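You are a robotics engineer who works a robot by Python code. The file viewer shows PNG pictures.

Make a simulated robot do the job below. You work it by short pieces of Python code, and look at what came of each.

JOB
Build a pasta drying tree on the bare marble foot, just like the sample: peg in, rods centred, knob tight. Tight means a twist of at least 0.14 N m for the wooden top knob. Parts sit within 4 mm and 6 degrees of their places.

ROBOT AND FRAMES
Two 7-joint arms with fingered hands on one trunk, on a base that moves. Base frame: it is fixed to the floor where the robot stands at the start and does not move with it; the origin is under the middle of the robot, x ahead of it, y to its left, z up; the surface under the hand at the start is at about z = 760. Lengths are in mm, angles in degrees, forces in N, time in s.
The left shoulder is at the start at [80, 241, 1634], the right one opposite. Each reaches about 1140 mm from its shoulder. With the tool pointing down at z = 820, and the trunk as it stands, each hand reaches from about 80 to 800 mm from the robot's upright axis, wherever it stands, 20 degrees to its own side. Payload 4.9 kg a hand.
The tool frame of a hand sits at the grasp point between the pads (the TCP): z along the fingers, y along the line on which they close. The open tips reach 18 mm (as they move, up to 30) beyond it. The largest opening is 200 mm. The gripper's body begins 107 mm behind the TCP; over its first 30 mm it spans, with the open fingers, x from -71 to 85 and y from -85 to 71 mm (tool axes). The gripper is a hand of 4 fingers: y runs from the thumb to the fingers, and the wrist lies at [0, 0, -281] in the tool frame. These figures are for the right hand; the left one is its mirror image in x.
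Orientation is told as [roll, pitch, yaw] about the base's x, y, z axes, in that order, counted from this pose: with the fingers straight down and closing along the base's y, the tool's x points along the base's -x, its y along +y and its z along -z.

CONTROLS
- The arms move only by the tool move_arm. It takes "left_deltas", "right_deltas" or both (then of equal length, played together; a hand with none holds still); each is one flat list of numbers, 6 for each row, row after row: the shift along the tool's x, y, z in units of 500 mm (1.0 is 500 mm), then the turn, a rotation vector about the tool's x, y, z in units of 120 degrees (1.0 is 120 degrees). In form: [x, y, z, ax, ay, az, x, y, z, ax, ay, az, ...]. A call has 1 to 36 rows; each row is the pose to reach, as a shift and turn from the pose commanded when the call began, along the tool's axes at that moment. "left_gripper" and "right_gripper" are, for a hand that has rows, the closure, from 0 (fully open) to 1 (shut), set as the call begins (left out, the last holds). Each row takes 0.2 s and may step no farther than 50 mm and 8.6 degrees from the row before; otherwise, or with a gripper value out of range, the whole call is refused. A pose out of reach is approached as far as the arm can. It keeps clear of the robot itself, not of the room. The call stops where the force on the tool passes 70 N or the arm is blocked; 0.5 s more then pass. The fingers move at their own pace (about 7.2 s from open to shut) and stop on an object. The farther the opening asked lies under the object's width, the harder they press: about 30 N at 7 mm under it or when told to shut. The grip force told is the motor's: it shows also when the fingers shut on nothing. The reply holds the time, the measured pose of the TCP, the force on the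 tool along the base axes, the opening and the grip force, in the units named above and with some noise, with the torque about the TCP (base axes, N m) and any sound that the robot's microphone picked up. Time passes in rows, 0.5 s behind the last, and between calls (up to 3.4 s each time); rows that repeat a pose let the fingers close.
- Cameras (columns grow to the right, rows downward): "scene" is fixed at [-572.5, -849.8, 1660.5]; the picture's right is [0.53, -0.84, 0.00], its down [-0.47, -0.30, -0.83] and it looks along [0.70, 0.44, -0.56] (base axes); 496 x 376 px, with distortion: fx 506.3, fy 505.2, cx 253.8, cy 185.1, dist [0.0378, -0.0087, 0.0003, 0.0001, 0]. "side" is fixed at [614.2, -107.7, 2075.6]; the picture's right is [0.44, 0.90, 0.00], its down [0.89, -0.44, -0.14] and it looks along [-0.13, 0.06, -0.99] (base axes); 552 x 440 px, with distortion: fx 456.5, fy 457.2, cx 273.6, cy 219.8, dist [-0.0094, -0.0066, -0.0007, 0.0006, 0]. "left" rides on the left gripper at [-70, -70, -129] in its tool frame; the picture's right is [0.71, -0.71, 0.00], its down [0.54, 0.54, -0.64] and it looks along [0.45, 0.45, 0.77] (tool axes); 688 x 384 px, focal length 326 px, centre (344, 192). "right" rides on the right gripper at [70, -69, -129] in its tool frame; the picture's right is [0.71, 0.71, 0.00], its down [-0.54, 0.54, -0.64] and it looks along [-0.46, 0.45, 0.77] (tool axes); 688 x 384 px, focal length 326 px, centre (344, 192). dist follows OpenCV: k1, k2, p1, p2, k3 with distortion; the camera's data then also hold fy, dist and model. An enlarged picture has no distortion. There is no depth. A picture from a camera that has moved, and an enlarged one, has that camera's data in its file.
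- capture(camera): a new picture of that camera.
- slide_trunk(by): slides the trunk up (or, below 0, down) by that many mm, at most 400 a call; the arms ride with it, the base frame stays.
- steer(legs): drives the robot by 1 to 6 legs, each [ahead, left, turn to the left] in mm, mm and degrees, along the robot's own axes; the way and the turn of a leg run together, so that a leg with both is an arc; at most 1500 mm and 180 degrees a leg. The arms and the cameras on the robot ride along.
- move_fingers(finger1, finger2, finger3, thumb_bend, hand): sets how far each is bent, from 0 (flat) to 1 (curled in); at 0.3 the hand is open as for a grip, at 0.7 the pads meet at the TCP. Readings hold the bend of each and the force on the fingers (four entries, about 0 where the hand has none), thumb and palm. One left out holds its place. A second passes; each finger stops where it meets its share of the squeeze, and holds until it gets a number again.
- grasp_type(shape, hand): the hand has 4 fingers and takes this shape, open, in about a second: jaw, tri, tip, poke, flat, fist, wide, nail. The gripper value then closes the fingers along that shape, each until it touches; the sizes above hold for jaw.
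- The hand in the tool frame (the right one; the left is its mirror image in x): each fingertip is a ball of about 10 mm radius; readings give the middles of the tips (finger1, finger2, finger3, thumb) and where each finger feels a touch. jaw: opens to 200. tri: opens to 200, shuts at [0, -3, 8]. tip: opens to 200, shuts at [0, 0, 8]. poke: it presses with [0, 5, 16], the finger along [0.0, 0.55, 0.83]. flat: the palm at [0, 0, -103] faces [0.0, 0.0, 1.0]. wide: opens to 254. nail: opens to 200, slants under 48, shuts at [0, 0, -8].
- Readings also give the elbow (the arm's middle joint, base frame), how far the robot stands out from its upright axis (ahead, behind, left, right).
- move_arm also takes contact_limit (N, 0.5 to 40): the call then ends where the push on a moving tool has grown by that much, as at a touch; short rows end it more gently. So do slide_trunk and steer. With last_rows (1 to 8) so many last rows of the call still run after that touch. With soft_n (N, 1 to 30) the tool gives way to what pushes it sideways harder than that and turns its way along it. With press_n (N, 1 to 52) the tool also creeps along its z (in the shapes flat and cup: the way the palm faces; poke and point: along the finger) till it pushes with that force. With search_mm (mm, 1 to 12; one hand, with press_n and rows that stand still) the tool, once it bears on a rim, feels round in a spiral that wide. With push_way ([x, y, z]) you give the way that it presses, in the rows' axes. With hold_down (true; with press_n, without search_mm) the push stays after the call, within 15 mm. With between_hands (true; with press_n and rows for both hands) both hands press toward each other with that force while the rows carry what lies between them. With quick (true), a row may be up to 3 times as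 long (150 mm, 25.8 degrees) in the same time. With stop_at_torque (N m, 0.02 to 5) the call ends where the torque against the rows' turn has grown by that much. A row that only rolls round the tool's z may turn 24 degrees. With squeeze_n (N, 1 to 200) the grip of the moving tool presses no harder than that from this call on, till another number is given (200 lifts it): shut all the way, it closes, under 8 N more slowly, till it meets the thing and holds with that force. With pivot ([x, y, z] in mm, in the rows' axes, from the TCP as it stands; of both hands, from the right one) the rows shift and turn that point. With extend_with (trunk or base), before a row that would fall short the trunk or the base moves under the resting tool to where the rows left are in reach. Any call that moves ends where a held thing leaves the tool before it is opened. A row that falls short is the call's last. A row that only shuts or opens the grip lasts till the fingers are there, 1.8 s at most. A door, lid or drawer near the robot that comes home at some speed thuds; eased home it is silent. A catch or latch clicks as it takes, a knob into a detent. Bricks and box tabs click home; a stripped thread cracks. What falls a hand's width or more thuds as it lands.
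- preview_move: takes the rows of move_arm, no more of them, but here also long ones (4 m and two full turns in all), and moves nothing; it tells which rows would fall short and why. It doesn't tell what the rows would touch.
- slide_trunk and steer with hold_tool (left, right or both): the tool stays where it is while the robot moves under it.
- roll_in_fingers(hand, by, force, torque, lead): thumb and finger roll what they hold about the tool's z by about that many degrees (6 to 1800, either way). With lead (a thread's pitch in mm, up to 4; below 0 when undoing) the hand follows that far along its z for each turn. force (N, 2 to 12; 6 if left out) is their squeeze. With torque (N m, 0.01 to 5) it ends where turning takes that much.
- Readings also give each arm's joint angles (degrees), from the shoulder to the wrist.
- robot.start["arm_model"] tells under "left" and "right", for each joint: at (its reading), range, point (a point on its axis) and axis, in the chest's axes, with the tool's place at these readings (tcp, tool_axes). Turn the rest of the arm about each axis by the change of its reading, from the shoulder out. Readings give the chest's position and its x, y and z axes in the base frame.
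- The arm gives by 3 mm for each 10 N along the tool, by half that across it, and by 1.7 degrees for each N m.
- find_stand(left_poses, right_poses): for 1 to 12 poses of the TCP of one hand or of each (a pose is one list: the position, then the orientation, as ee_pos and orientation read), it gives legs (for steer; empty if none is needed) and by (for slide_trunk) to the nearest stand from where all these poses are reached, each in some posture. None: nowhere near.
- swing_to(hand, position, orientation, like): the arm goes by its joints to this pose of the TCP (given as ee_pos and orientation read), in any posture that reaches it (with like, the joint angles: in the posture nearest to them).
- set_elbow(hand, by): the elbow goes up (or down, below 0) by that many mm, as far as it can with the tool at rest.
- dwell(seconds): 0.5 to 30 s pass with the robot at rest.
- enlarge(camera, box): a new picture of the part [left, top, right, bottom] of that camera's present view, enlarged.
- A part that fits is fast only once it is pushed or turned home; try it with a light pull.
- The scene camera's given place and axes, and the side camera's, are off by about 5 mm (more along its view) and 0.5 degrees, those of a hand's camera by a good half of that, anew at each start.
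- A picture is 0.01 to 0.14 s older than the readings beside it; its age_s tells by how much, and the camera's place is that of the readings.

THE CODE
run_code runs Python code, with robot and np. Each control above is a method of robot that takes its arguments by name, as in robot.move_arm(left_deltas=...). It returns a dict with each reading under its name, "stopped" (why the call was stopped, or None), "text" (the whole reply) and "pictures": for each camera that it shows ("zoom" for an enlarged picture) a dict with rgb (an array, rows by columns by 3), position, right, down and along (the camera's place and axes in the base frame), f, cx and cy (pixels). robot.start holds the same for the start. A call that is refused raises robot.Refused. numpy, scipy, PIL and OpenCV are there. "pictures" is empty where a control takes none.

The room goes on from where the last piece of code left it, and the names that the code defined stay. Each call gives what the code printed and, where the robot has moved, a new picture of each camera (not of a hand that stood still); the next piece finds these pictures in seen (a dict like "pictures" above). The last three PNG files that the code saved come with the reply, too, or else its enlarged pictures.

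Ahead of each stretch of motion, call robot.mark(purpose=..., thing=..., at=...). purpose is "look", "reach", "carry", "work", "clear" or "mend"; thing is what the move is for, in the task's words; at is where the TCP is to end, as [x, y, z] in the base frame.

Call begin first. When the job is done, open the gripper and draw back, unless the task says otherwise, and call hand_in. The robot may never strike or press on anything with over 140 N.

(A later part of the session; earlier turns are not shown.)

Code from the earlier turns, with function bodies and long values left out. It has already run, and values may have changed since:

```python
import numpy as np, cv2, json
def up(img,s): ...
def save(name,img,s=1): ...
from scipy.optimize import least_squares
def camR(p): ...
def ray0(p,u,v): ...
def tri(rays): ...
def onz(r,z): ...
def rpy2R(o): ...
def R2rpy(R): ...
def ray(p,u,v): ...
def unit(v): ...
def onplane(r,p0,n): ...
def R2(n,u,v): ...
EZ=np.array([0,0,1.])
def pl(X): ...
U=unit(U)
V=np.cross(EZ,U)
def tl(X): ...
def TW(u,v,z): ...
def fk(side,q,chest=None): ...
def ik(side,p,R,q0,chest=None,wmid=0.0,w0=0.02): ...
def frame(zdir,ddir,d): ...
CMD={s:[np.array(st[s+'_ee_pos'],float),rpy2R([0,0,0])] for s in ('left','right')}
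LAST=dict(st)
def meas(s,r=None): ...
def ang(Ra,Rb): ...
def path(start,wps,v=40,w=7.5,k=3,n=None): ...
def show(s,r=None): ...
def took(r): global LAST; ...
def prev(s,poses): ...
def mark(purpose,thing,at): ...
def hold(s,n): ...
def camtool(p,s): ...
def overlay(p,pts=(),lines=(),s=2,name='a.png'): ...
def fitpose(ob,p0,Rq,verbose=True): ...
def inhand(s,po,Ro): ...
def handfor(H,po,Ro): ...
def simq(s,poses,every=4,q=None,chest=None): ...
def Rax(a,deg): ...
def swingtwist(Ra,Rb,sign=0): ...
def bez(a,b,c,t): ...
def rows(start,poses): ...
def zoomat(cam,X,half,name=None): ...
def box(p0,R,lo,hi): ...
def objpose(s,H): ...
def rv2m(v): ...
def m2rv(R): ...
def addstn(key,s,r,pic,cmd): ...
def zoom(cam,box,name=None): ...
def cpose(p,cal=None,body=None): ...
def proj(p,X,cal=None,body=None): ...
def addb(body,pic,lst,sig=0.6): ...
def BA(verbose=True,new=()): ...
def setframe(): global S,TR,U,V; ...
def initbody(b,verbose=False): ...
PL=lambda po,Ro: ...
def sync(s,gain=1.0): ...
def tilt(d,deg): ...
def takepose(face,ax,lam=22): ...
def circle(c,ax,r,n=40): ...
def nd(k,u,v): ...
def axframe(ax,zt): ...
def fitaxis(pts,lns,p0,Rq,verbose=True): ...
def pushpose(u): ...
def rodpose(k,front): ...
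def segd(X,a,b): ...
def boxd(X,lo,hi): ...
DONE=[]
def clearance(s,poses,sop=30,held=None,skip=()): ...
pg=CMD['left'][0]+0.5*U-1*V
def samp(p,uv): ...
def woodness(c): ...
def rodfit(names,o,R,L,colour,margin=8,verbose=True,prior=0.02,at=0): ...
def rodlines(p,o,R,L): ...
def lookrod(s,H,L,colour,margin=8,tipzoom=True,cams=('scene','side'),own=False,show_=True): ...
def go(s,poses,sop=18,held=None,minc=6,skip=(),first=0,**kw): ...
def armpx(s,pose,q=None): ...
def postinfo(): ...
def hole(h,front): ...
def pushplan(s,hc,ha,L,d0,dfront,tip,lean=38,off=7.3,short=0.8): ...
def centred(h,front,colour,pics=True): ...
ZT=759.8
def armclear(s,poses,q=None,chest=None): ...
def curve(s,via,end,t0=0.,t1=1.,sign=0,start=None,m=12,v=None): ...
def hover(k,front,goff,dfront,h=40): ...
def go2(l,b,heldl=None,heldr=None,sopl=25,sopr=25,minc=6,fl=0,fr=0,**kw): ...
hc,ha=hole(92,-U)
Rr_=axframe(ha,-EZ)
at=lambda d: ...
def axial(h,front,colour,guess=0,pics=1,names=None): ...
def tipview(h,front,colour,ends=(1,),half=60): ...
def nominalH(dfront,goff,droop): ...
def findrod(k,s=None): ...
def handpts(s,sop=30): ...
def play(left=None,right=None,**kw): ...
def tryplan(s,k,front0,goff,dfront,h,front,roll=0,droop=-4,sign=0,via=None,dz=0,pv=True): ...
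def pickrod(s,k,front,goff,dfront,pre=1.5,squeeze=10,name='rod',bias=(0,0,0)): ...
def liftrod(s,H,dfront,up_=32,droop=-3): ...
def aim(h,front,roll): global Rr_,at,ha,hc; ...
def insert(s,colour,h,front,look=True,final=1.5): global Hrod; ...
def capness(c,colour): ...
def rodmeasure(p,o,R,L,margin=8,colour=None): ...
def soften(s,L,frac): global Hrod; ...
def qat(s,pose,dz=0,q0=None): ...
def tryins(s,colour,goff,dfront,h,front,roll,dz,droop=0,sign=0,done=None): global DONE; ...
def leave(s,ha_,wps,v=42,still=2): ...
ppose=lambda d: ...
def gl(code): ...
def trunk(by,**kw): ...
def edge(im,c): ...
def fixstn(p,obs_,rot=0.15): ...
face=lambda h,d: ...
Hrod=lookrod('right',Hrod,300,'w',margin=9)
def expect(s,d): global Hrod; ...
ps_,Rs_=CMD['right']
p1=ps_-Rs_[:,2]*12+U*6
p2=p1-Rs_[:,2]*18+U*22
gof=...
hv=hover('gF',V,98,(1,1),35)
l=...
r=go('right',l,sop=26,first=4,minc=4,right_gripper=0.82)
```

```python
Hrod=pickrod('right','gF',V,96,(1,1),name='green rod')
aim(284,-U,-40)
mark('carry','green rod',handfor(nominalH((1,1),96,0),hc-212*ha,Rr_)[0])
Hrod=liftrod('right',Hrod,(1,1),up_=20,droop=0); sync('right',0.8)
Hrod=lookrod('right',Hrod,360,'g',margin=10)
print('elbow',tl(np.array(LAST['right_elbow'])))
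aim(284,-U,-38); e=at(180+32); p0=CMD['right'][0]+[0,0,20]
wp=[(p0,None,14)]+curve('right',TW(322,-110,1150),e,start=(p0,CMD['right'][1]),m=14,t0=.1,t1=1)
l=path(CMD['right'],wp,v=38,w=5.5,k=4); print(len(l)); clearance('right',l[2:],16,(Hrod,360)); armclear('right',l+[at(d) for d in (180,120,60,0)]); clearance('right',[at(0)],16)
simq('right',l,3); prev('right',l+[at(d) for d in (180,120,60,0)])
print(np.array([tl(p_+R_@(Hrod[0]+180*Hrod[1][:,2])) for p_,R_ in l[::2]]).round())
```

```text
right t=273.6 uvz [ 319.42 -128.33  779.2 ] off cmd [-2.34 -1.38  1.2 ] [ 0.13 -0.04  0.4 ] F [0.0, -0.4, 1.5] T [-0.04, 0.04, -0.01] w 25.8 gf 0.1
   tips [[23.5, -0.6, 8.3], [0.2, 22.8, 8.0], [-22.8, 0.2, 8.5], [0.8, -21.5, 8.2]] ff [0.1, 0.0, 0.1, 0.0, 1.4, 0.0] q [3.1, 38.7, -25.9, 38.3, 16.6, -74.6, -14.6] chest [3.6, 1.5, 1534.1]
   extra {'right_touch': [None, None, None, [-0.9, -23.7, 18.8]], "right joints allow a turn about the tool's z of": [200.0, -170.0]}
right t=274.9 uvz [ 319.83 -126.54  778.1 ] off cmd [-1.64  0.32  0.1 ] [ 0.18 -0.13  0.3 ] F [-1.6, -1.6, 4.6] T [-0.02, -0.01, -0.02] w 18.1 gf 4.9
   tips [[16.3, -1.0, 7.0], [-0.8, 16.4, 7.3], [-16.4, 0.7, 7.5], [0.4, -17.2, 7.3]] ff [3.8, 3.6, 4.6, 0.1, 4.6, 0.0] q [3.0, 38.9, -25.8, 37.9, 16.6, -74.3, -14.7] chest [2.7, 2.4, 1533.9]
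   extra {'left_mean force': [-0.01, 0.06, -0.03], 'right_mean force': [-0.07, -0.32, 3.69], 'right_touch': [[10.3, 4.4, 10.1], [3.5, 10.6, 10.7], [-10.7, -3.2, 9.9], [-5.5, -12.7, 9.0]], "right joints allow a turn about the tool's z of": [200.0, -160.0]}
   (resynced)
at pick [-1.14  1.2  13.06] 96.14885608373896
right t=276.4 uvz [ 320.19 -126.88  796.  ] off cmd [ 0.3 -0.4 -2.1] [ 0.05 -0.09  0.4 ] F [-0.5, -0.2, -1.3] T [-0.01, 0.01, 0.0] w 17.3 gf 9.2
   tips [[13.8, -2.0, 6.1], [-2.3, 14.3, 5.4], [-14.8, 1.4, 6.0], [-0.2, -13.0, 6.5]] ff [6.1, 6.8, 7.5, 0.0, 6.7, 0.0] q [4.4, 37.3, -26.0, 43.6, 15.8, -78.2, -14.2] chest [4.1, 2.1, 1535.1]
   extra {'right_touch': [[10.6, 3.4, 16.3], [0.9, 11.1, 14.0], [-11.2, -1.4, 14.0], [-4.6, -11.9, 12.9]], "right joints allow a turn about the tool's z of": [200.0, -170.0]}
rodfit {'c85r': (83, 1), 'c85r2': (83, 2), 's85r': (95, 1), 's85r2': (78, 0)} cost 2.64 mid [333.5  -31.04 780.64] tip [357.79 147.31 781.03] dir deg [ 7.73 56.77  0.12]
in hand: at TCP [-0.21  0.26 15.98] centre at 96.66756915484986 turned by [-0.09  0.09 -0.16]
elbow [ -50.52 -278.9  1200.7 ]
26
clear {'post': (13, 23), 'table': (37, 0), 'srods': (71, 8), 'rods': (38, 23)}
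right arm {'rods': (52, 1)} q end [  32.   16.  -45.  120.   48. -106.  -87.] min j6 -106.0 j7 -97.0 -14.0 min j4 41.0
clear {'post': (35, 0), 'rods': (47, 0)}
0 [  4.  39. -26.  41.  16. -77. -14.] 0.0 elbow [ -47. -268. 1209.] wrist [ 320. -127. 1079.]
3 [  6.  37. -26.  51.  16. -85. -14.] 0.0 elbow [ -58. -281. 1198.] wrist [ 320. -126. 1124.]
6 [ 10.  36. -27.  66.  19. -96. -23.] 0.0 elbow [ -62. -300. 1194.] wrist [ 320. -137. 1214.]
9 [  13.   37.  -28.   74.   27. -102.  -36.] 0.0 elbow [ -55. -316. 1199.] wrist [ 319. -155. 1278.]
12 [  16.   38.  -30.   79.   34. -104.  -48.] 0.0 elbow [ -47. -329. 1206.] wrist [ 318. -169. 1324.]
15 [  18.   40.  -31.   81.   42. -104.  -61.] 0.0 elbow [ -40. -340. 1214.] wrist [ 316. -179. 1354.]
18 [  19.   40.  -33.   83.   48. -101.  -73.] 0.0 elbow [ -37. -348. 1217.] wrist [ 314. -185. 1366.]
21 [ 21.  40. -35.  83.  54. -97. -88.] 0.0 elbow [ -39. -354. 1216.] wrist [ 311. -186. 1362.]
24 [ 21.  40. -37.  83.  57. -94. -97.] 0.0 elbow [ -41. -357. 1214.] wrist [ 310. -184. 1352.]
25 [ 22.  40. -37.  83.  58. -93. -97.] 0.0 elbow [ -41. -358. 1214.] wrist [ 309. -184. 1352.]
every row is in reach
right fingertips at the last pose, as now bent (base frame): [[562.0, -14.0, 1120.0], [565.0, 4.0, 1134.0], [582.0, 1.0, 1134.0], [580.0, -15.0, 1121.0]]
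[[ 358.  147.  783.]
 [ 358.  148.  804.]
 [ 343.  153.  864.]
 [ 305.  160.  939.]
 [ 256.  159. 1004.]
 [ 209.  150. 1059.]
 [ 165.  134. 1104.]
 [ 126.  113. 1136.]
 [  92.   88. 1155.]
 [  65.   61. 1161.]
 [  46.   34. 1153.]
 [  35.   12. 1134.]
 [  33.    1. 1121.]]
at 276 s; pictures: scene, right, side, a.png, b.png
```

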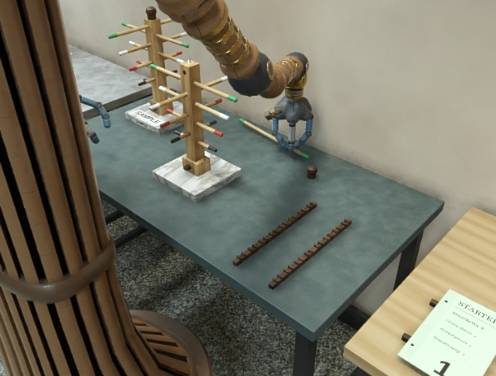

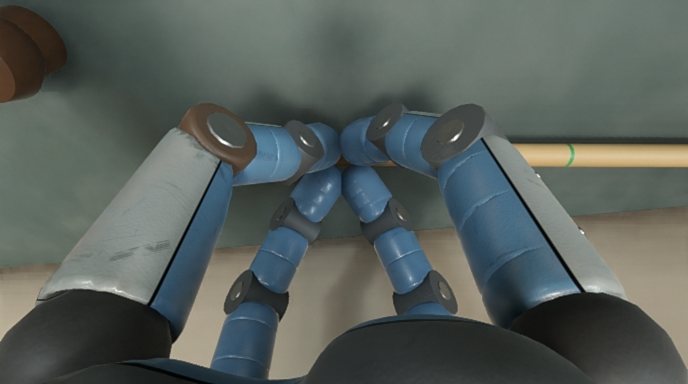

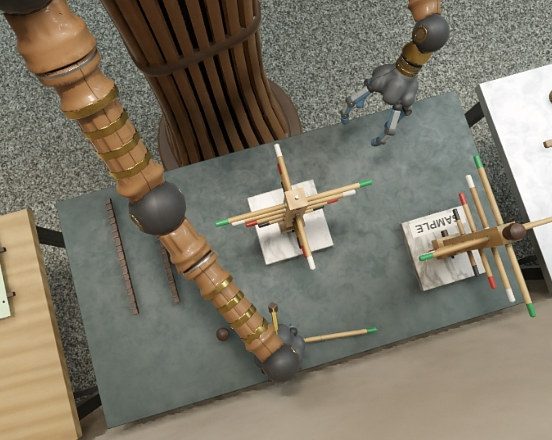

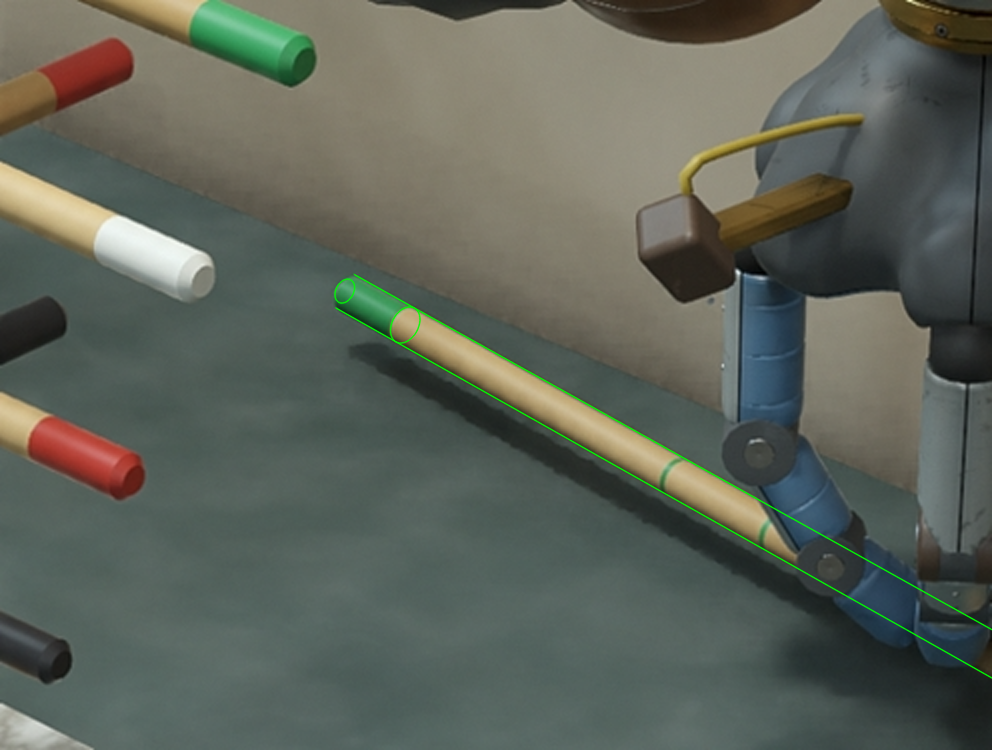

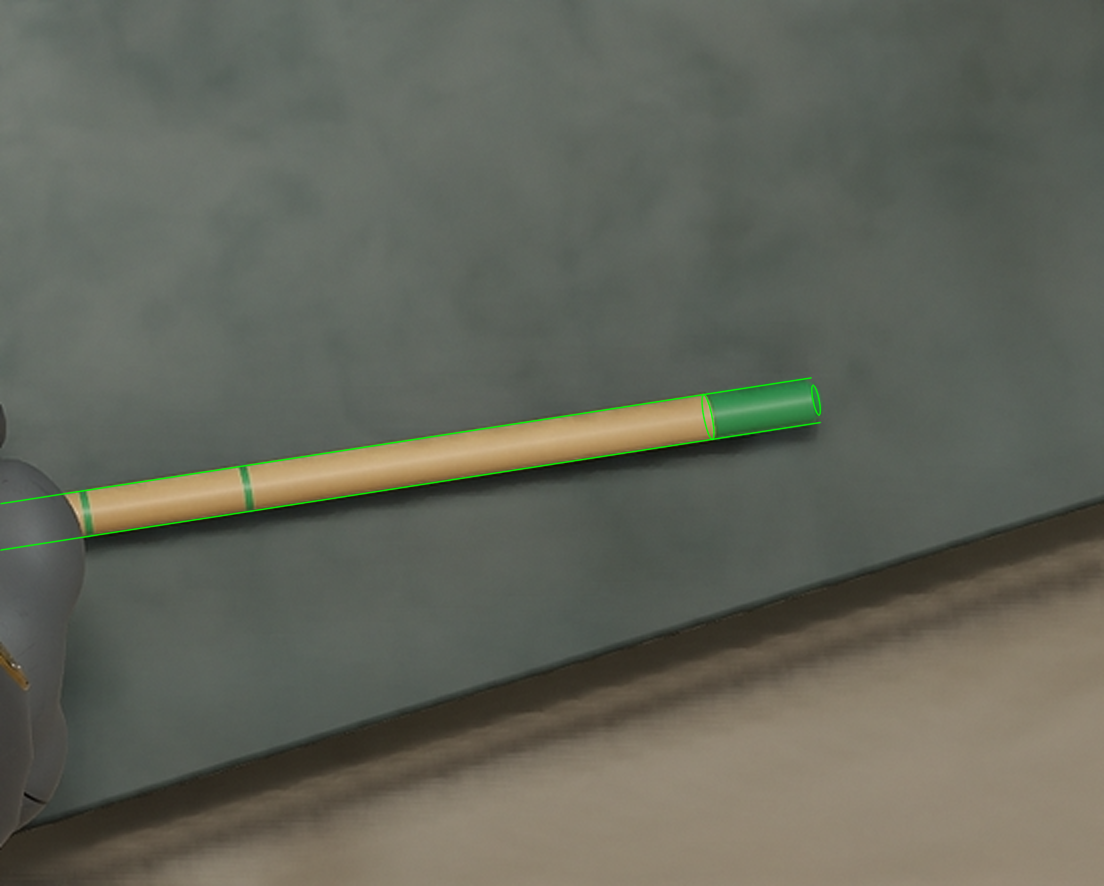

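```python
wp=[(p0,None,14)]+curve('right',TW(322,-115,1110),e,start=(p0,CMD['right'][1]),m=14,t0=.1,t1=1)
l=path(CMD['right'],wp,v=38,w=5.5,k=4); a_,_=armclear('right',l); assert a_>35
mark('carry','green rod',e[0])
r=go('right',l,sop=16,held=(Hrod,360),first=2,minc=10)
print(tl(np.array(r['right_elbow'])))
Hprev=Hrod; Hrod=lookrod('right',Hrod,360,'g',margin=9)
print('hole',tl(hc))
```

```text
right arm {'rods': (52, 1)} q end [ 22.  40. -37.  83.  58. -93. -98.] min j6 -103.0 j7 -98.0 -14.0 min j4 41.0
clear {'post': (13, 23), 'table': (37, 0), 'srods': (78, 9), 'rods': (38, 23)}
right t=281.8 uvz [ 308.69  -10.15 1129.5 ] off cmd [-0.52  0.92 -0.85] [ 0.1  -0.13  0.17] F [0.5, -0.2, -1.1] T [-0.02, -0.06, -0.02] w 17.3 gf 9.8
   tips [[13.8, -2.0, 6.1], [-2.3, 14.3, 5.4], [-14.8, 1.4, 6.0], [-0.2, -13.0, 6.5]] ff [6.4, 6.5, 7.7, 0.0, 6.5, 0.0] q [16.6, 37.4, -28.4, 84.5, 53.2, -97.0, -99.2] chest [3.8, 0.8, 1534.1]
   extra {'right_touch': [[11.2, 2.2, 14.9], [1.5, 9.6, 12.6], [-11.1, -0.7, 13.9], [-3.5, -11.3, 13.4]], "right joints allow a turn about the tool's z of": [350.0, -80.0]}
[ -48.15 -340.98 1202.7 ]
rodfit {'c86r': (45, 1), 'c86r2': (47, 1), 's86r': (90, 1), 's86r2': (80, 0)} cost 2.02 mid [ 212.99   -2.09 1119.16] tip [  32.99   -2.61 1119.41] dir deg [-57.3   -0.17   0.08]
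in hand: at TCP [-0.15  0.2  14.56] centre at 96.33319881374834 turned by [-0.02  0.02 -0.25]
hole [   0.66   -0.61 1119.1 ]
at 282 s; pictures: scene, right, side, a.png, b.png
```

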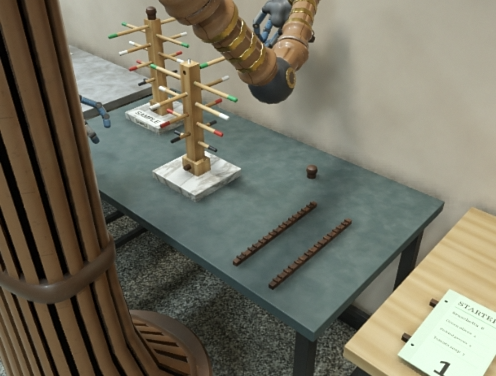

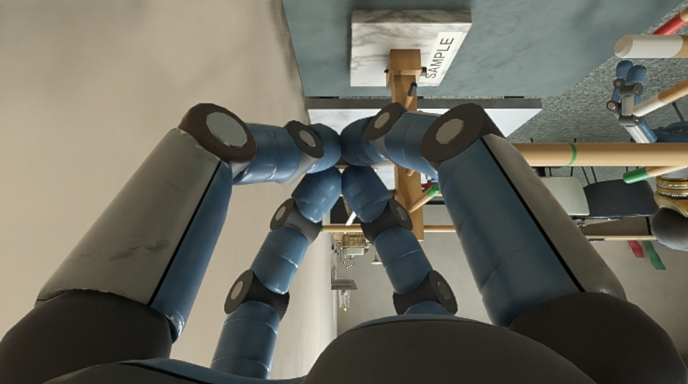

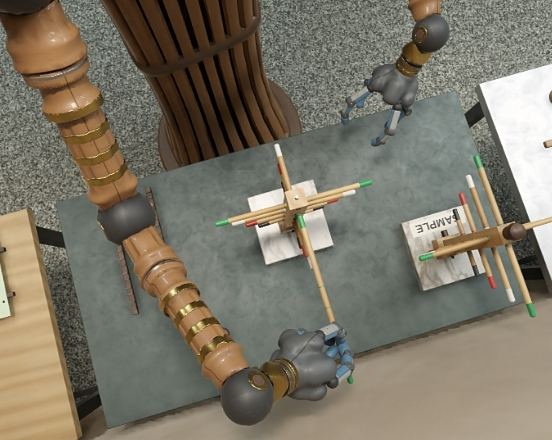

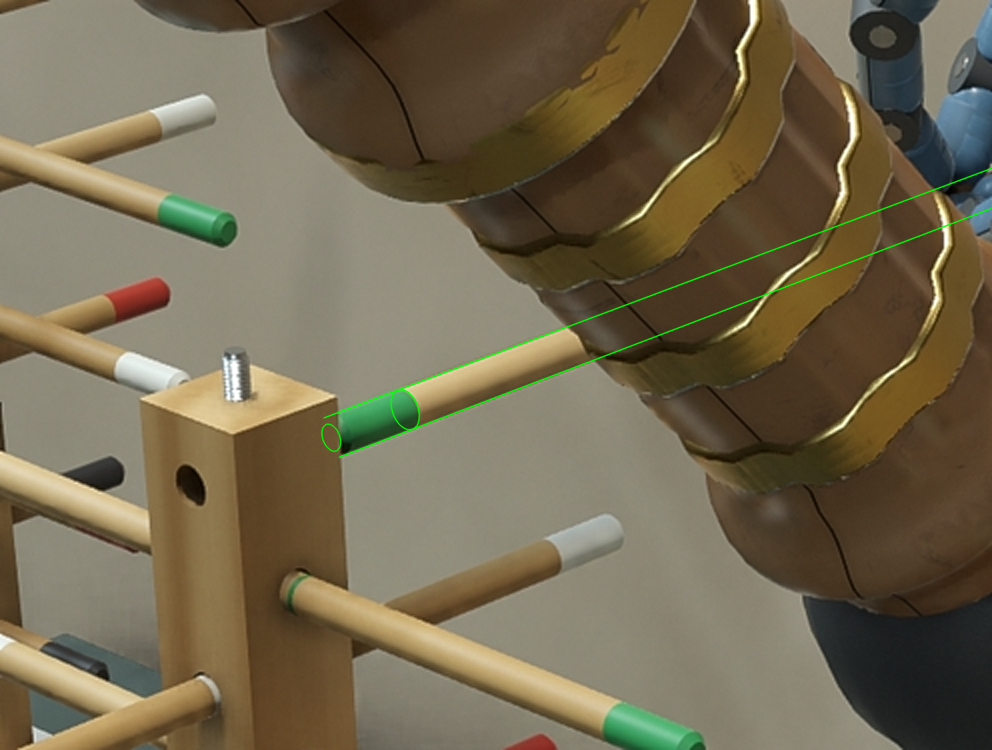

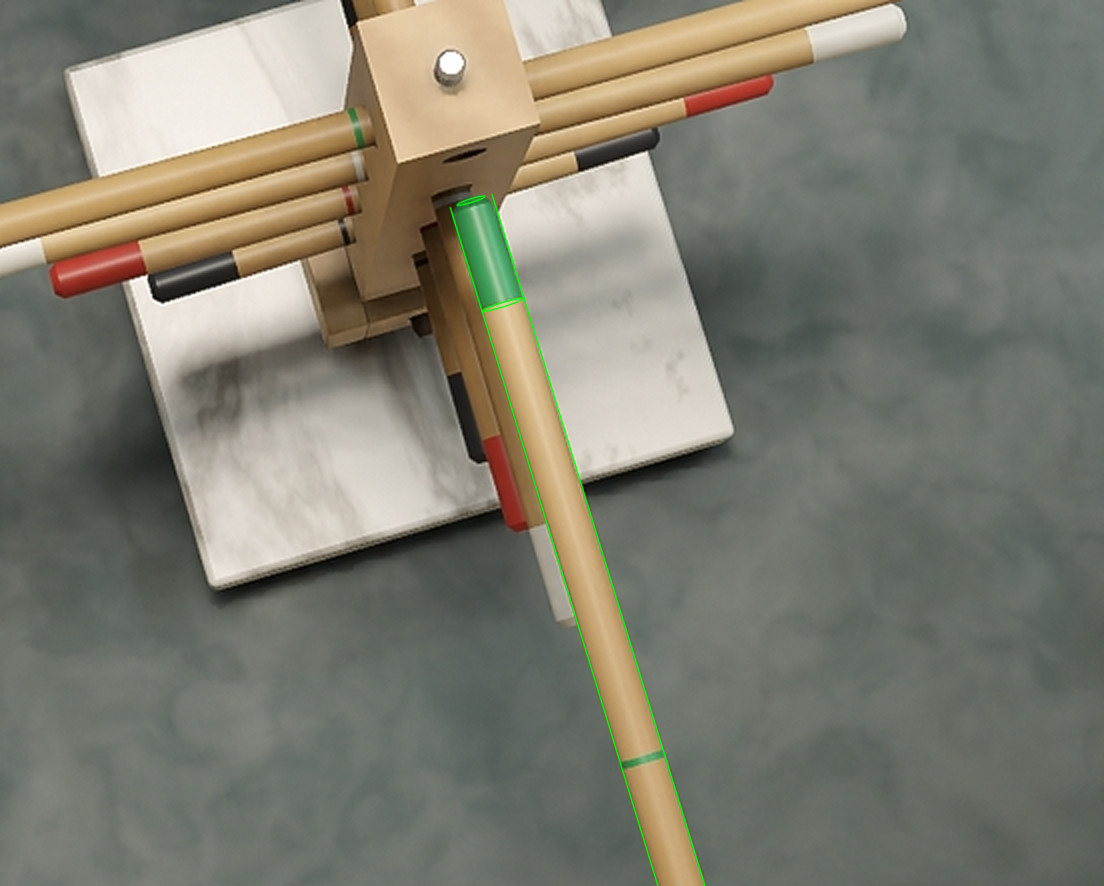

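```python
expect('right',(0,-0.4,-0.2))
r=insert('right','g',284,-U,final=0.5)
x=axial(284,-U,'g',0,pics=0)
```

```text
clear {'post': (35, 33), 'rods': (46, 33)}
right t=291.7 uvz [  95.11   -8.75 1133.9 ] off cmd [-2.26  1.09  3.63] [ 0.08 -0.26  0.38] F [-0.3, -0.4, -0.7] T [-0.01, -0.03, -0.01] w 17.3 gf 10.3
   tips [[13.8, -2.0, 6.1], [-2.3, 14.3, 5.4], [-14.8, 1.4, 6.0], [0.1, -12.7, 5.4]] ff [6.4, 7.0, 8.3, 0.0, 6.8, 0.0] q [21.0, 13.7, -32.0, 120.8, 45.5, -108.7, -89.5] chest [1.7, 1.8, 1532.7]
   extra {'right_touch': [[10.8, 1.9, 16.1], [-0.6, 10.2, 13.6], [-9.8, -0.3, 14.6], [-2.9, -10.5, 12.0]], "right joints allow a turn about the tool's z of": [260.0, -100.0]}
g 284 past the middle by 0.85 tilt [-0.58 -0.7 ] {'c87m': (49, 1), 's87m': (89, 1)} cost 1.7
at 292 s; pictures: scene, right, side, a.png
```

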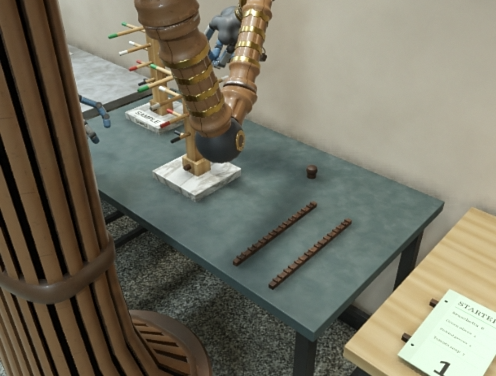

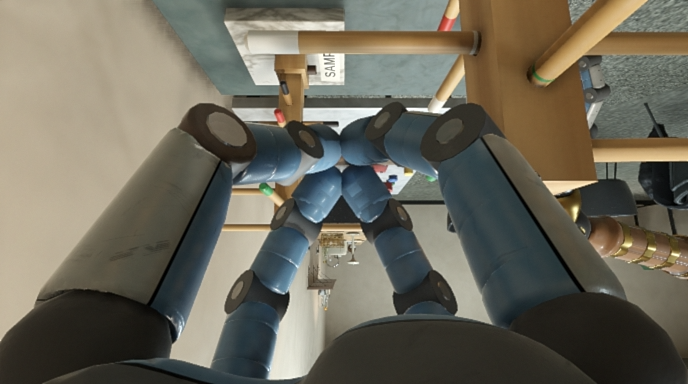

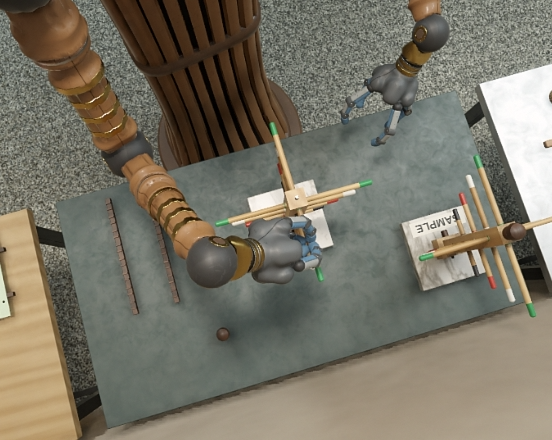

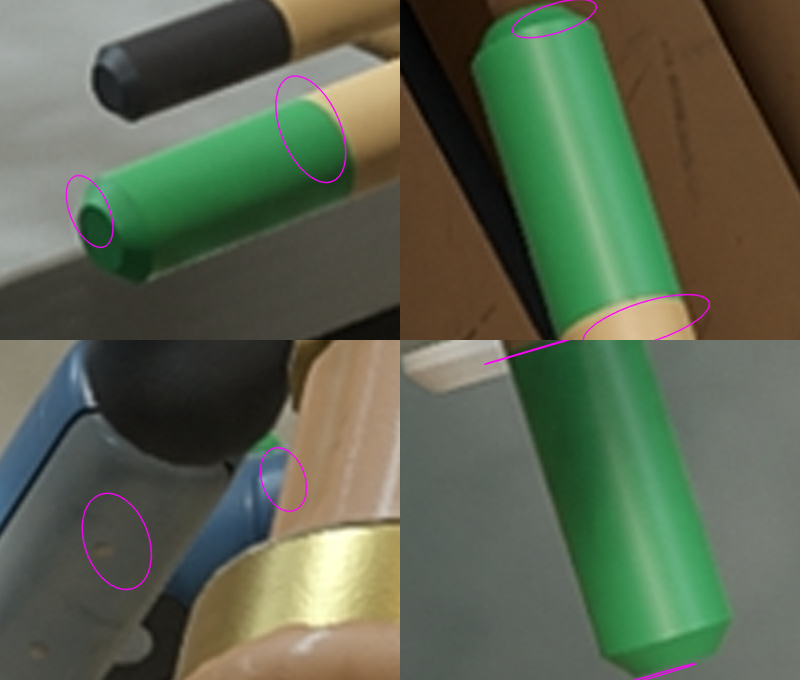

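```python
DONE.append(('g','U',284))
KB=np.array([679,-288,ZT])
pc=zoomat('scene',KB+[0,0,20],40,'ck'); psd=zoomat('side',KB+[0,0,20],40,'sk')
def crop(p,X,lines,s=6,hw=250):
    u,v=proj(p,X); img=up(p['rgb'],s).copy()
    for L_ in lines: cv2.polylines(img,[np.int32(np.round((proj(p,np.array(L_))*s-.5)*8))],False,(0,255,0),1,cv2.LINE_AA,3)
    img=np.pad(img,((hw,hw),(hw,hw),(0,0))); u,v=int(u*s)+hw,int(v*s)+hw; return img[v-hw:v+hw,u-hw:u+hw]
kl=lambda B,ax=EZ:[circle(B+ax*z_,ax,r_) for z_,r_ in ((0,15),(25,18.75))]
save('a.png',np.vstack([np.hstack([crop(q_,KB+[0,0,20],L_,5) for q_ in (pc,psd)]) for L_ in ([],kl(KB))]))
```

```text
at 292 s; pictures: a.png
```

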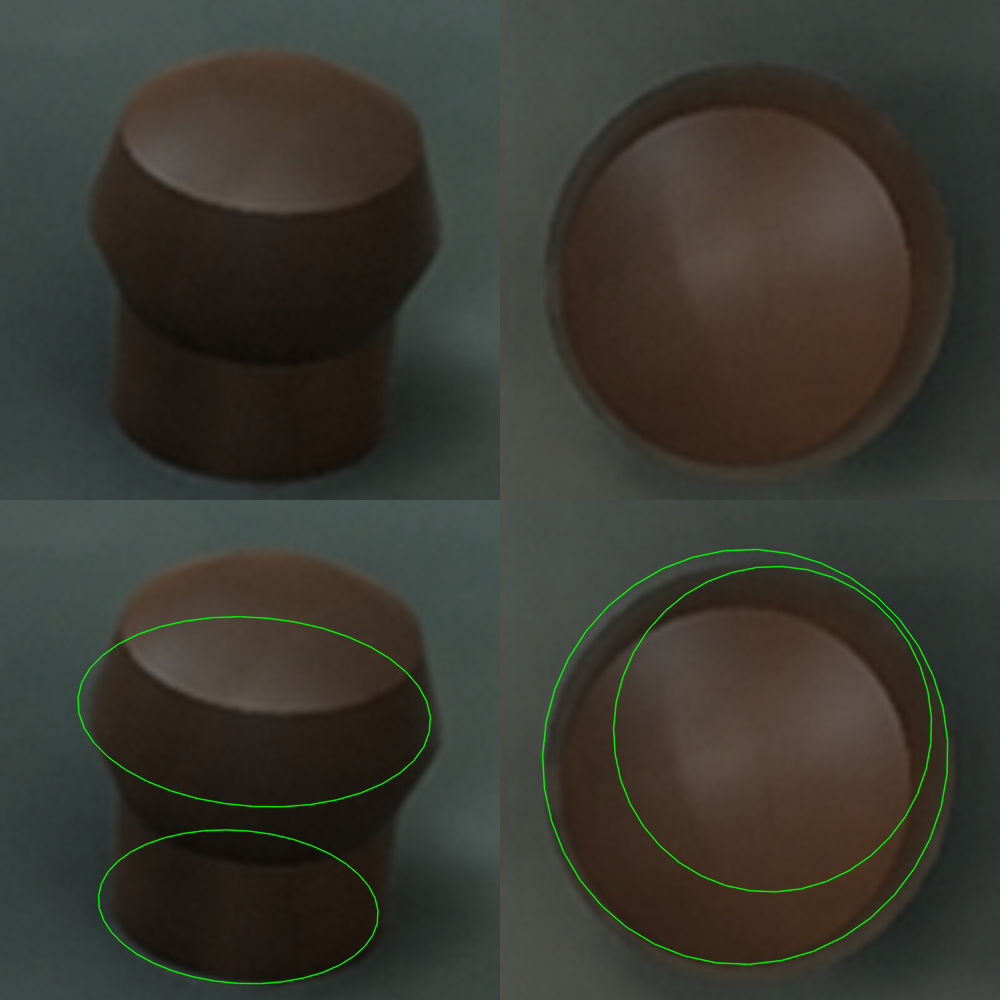

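```python
def fk_(x):
    X=KB+x; return np.concatenate([(proj(pc,X)-proj(pc,KB+[0,0,25]))*5-[11,6],(proj(psd,X)-proj(psd,KB+[0,0,25]))*5-[5,15]])
s_=least_squares(fk_,[0,0,25.]); KC=KB+s_.x; print(KC,tl(KC),s_.fun)
sync('right',0.8)
ps_,Rs_=CMD['right']; p1=ps_-Rs_[:,2]*12+U*4; p2=p1-Rs_[:,2]*16+U*12-V*8
RKg=frame(-EZ,-U,(1,1)); hv=(np.array([KC[0],KC[1],ZT+32+45]),RKg)
l=[(ps_,Rs_),(ps_,Rs_)]+path([ps_,Rs_],[(p1,Rs_,8),(p2,Rs_,20)]+curve('right',TW(240,-262,1130),hv,start=(p2,Rs_),m=10,t0=.2,t1=.92),v=45,k=2.5)
print(len(l)); a_,_=armclear('right',l); assert a_>35
clearance('right',l[6:],38)
mark('reach','knob',hv[0]-[0,0,45])
r=go('right',l,sop=28,first=4,minc=4,right_gripper=0.74)
x=axial(284,-U,'g',0,pics=0); save('a.png',tipview(284,-U,'g',(1,-1)))
sync('right',0.8); KB=np.array([KC[0],KC[1],ZT]); kl=lambda B,ax=EZ:[circle(B+ax*z_,ax,r_) for z_,r_ in ((0,15),(24,18.9),(33.5,16.3))]
p=zoomat('right',KC,70,'rk1'); overlay(p,[],kl(KB),name='b.png')
```

```text
[ 680.55 -288.46  783.34] [ 250.14 -267.73  783.34] [-1.5   0.13 -0.74  1.03]
18
right arm {} q end [  39.   27.  -52.   74.   21.  -92. -115.] min j6 -114.0 j7 -115.0 -88.0 min j4 74.0
clear {'post': (63, 0), 'table': (58, 11), 'rods': (39, 0)}
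clear {'post': (37, 0), 'table': (58, 13), 'rods': (15, 0)}
right t=297.1 uvz [ 252.88 -268.11  836.8 ] off cmd [ 2.65 -0.84  0.  ] [ 0.03 -0.22  0.38] F [0.5, -0.8, -0.4] T [0.03, -0.02, 0.0] w 53.7 gf 0.0
   tips [[35.3, 0.3, 7.9], [0.3, 35.3, 7.7], [-36.5, -0.5, 7.8], [-0.7, -35.3, 8.5]] ff [0.1, 0.0, 0.0, 0.0, 0.0, 0.0] q [32.4, 23.3, -40.7, 75.2, 15.0, -92.9, -119.0] chest [3.1, 1.2, 1534.1]
   extra {"right joints allow a turn about the tool's z of": [310.0, -80.0]}
g 284 past the middle by 0.03 tilt [-0.1  -0.34] {'c88m': (63, 1), 's88m': (124, 2)} cost 2.8
at 297 s; pictures: scene, right, side, a.png, b.png
```

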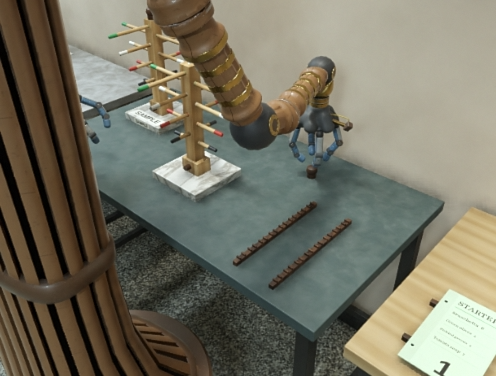

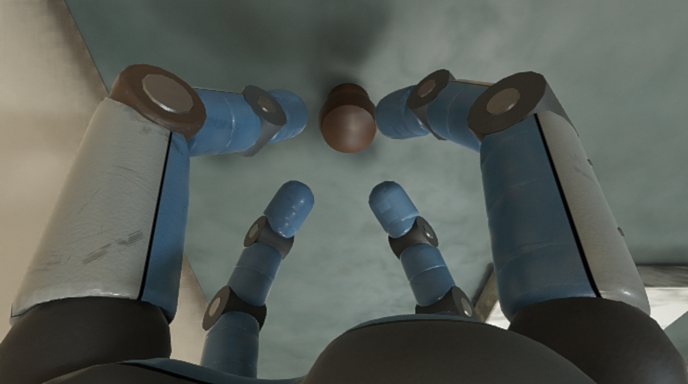

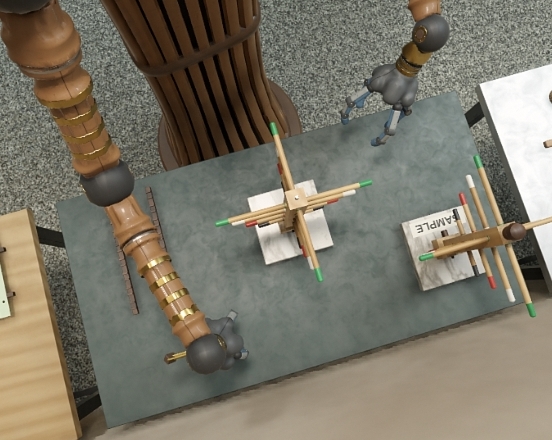

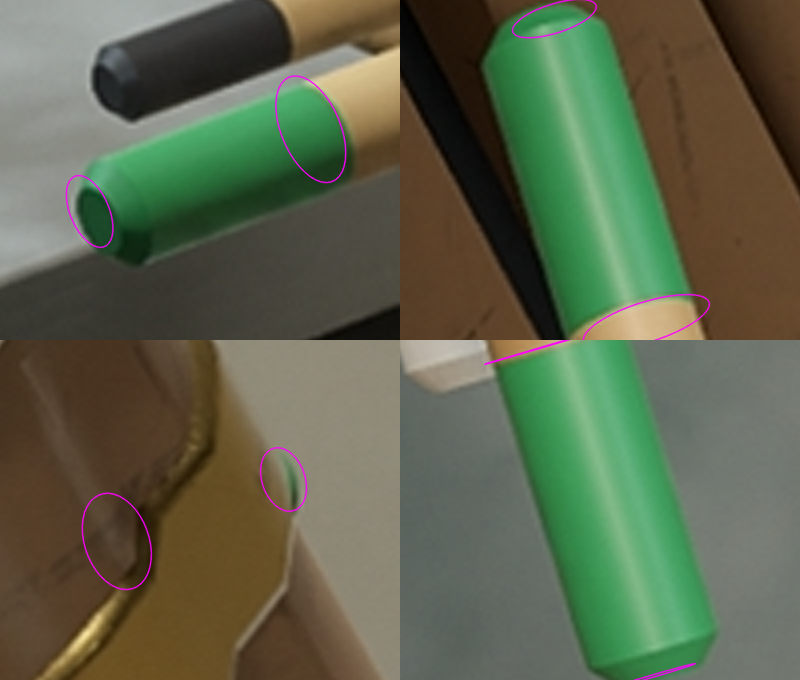

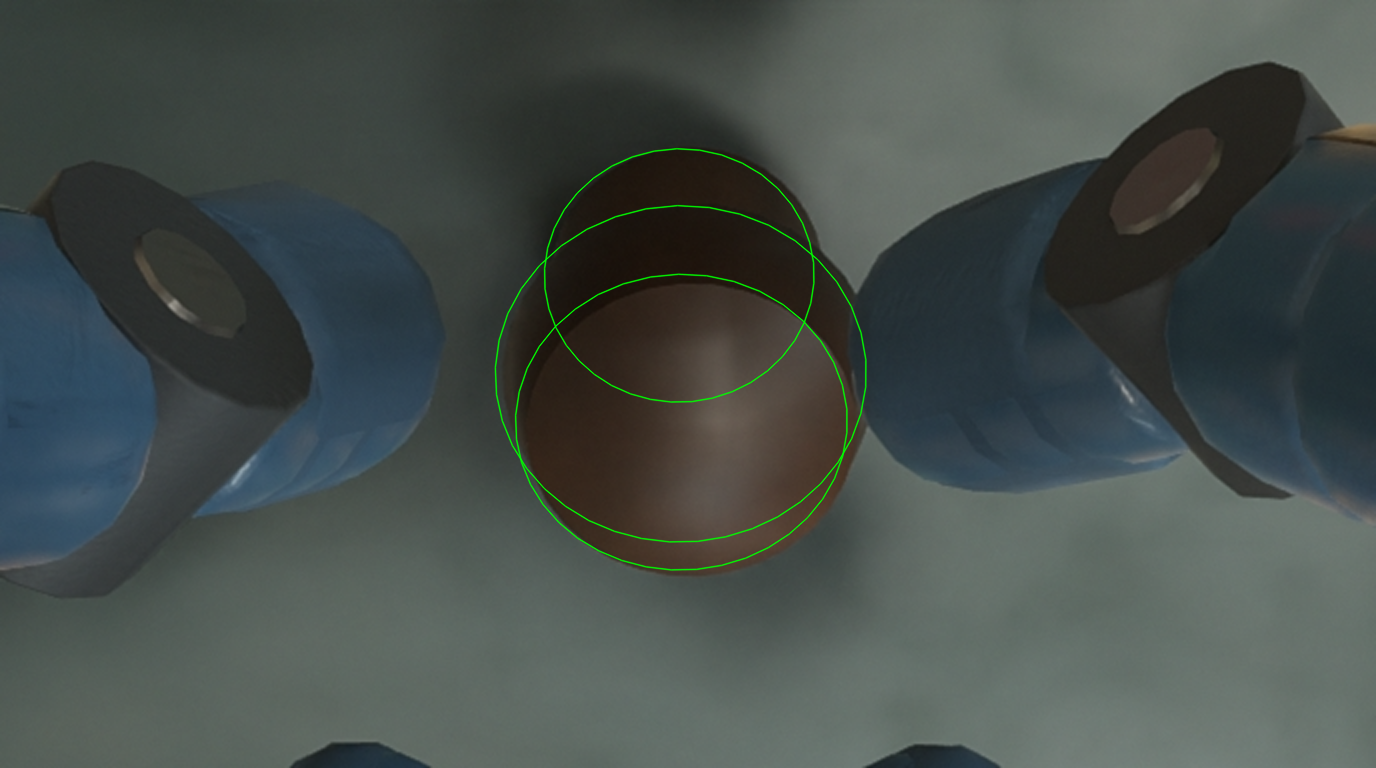

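```python
def allrods():
    return [axial(h_,U if d_=='U' else V,c_2,0,pics=0) for c_2,d_,h_ in sorted(DONE,key=lambda t:t[2])]
offs=allrods()
assert max(abs(o_) for o_ in offs if o_ is not None)<2.8
pg=np.array([KC[0],KC[1],ZT+29.5])
mark('reach','knob',pg)
r=play(right=path(CMD['right'],[(pg+[0,0,22],None,12),(pg,None,8)],k=2),right_gripper=0.76)
r=play(right=hold('right',3),right_gripper=0.86,squeeze_n=10)
sync('right',0.8)
p=zoomat('right',KC,70,'rk2'); overlay(p,[],kl(KB),name='a.png')
p=zoomat('scene',KC,70,'ck2'); save('b.png',crop(p,KC,kl(KB),4,400))
```

```text
b 60 past the middle by -1.99 tilt [-0.18 -1.85] {'c88m': (17, 2), 's88m': (14, 1)} cost 5.9
b 92 past the middle by 1.16 tilt [0.24 0.68] {'c88m': (19, 2), 's88m': (18, 0)} cost 3.3
r 124 past the middle by -1.65 tilt [-0.23 -0.15] {'c88m': (48, 2), 's88m': (76, 2)} cost 4.0
r 156 past the middle by 4.45 tilt [-0.14 -0.15] {'c88m': (61, 2), 's88m': (41, 0)} cost 44.1
w 188 past the middle by -0.24 tilt [-0.26  1.25] {'c88m': (67, 2), 's88m': (55, 1)} cost 4.3
w 220 past the middle by 5.11 tilt [-0.22 -0.42] {'c88m': (54, 1), 's88m': (90, 0)} cost 39.2
g 252 past the middle by -2.21 tilt [-0.48  0.6 ] {'c88m': (28, 0), 's88m': (147, 2)} cost 8.6
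g 284 past the middle by 0.03 tilt [ 0.11 -0.33] {'c88m': (64, 1), 's88m': (126, 2)} cost 2.8
Traceback (most recent call last):
  File "code114", line 4, in <module>
    assert max(abs(o_) for o_ in offs if o_ is not None)<2.8
           ^^^^^^^^^^^^^^^^^^^^^^^^^^^^^^^^^^^^^^^^^^^^^^^^^
AssertionError
at 297 s; pictures: 547_zoom.png, 548_zoom.png, 549_zoom.png
```

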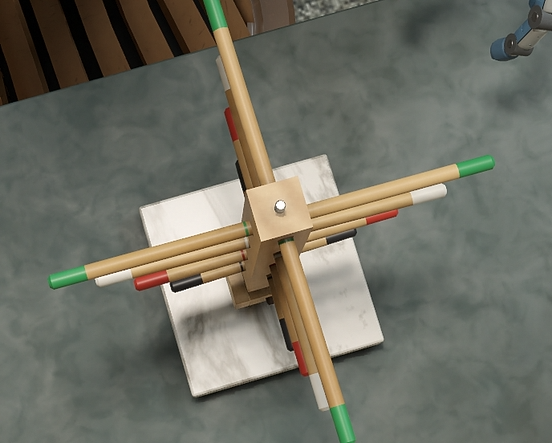

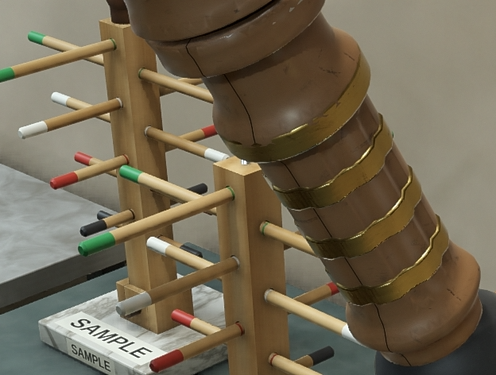

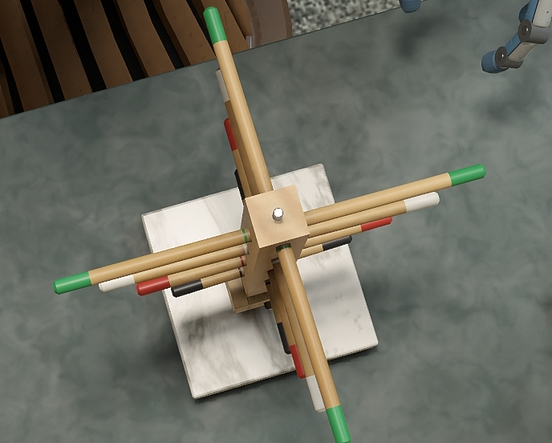

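```python
save('a.png',tipview(156,-U,'r',(1,-1))); save('b.png',tipview(220,-U,'w',(1,-1)))
```

```text
at 297 s; pictures: a.png, b.png
```

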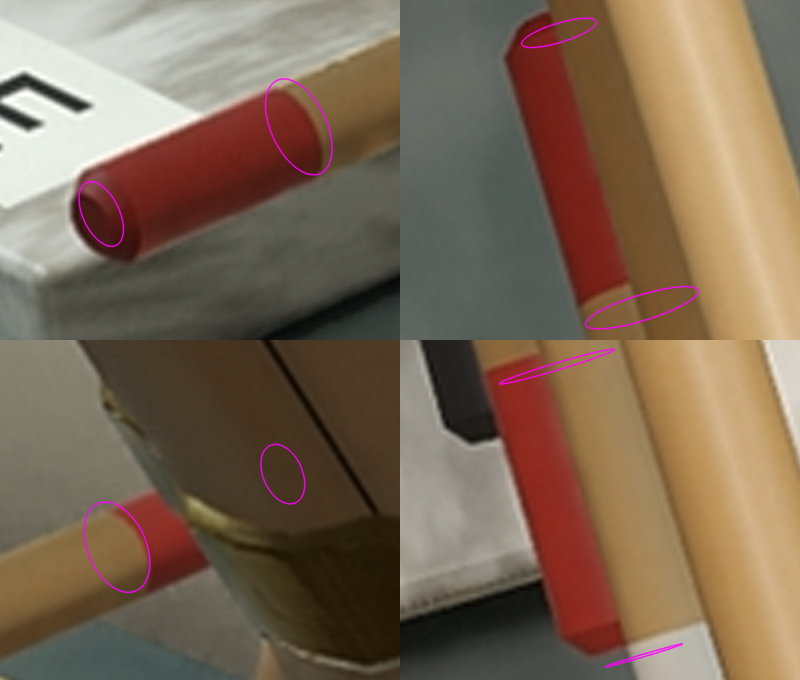

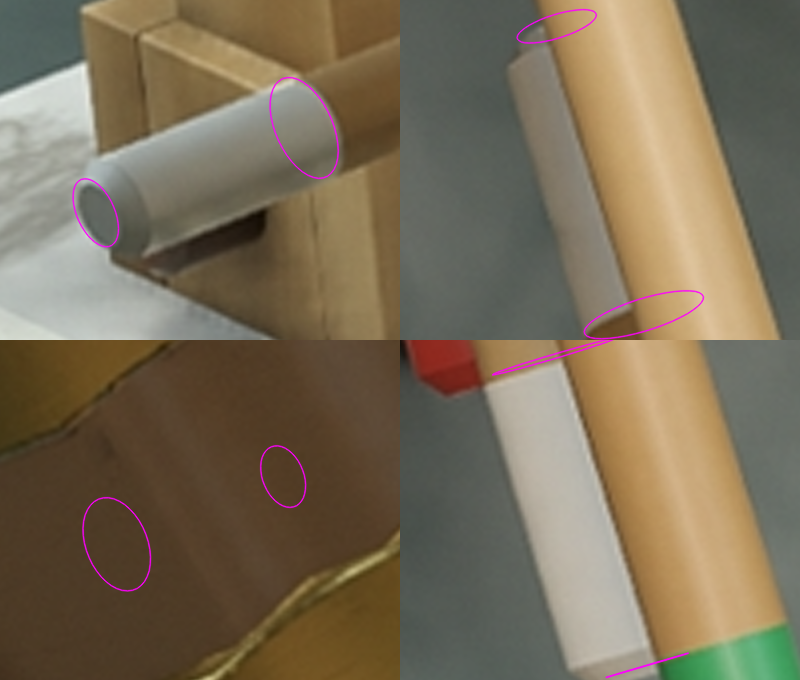

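```python
pg=np.array([KC[0],KC[1],ZT+29.5])
mark('reach','knob',pg)
r=play(right=path(CMD['right'],[(pg+[0,0,22],None,12),(pg,None,8)],k=2),right_gripper=0.76)
r=play(right=hold('right',3),right_gripper=0.86,squeeze_n=10)
sync('right',0.8)
p=zoomat('right',KC,70,'rk2'); overlay(p,[],kl(KB),name='a.png')
p=zoomat('scene',KC,70,'ck2'); save('b.png',crop(p,KC,kl(KB),4,400))
```

```text
right t=299.0 uvz [ 249.31 -266.8   786.5 ] off cmd [-0.65  1.06 -2.8 ] [ 0.03 -0.22  0.38] F [0.2, 0.0, -0.1] T [0.01, -0.01, 0.01] w 49.1 gf 0.0
   tips [[32.7, -0.8, 8.3], [0.2, 34.6, 7.5], [-34.6, -0.4, 7.2], [-0.4, -34.2, 7.6]] ff [0.1, 0.1, 0.0, 0.0, 0.0, 0.0] q [31.0, 23.2, -40.7, 68.2, 15.0, -86.0, -119.4] chest [3.0, 1.2, 1534.1]
   extra {"right joints allow a turn about the tool's z of": [310.0, -80.0]}
right t=300.3 uvz [ 250.25 -267.55  786.8 ] off cmd [ 0.15  0.16 -2.5 ] [ 0.03 -0.22  0.38] F [-0.1, 0.6, -0.4] T [0.0, 0.02, 0.01] w 33.2 gf 9.6
   tips [[21.3, 0.5, 6.1], [0.3, 23.3, 6.1], [-22.9, -0.8, 5.9], [-0.1, -21.8, 6.0]] ff [5.6, 5.5, 6.0, 0.0, 5.3, 0.0] q [31.1, 23.1, -40.7, 68.3, 14.9, -86.1, -119.4] chest [3.0, 1.2, 1534.1]
   extra {'left_mean force': [0.26, 0.0, 0.05], 'right_mean force': [0.08, -0.18, -0.18], 'right_touch': [[14.3, 0.6, 3.7], [-0.6, 15.6, 4.9], [-16.2, -0.3, 3.7], [0.2, -14.2, 4.0]], "right joints allow a turn about the tool's z of": [310.0, -80.0]}
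at 300 s; pictures: scene, right, side, a.png, b.png
```

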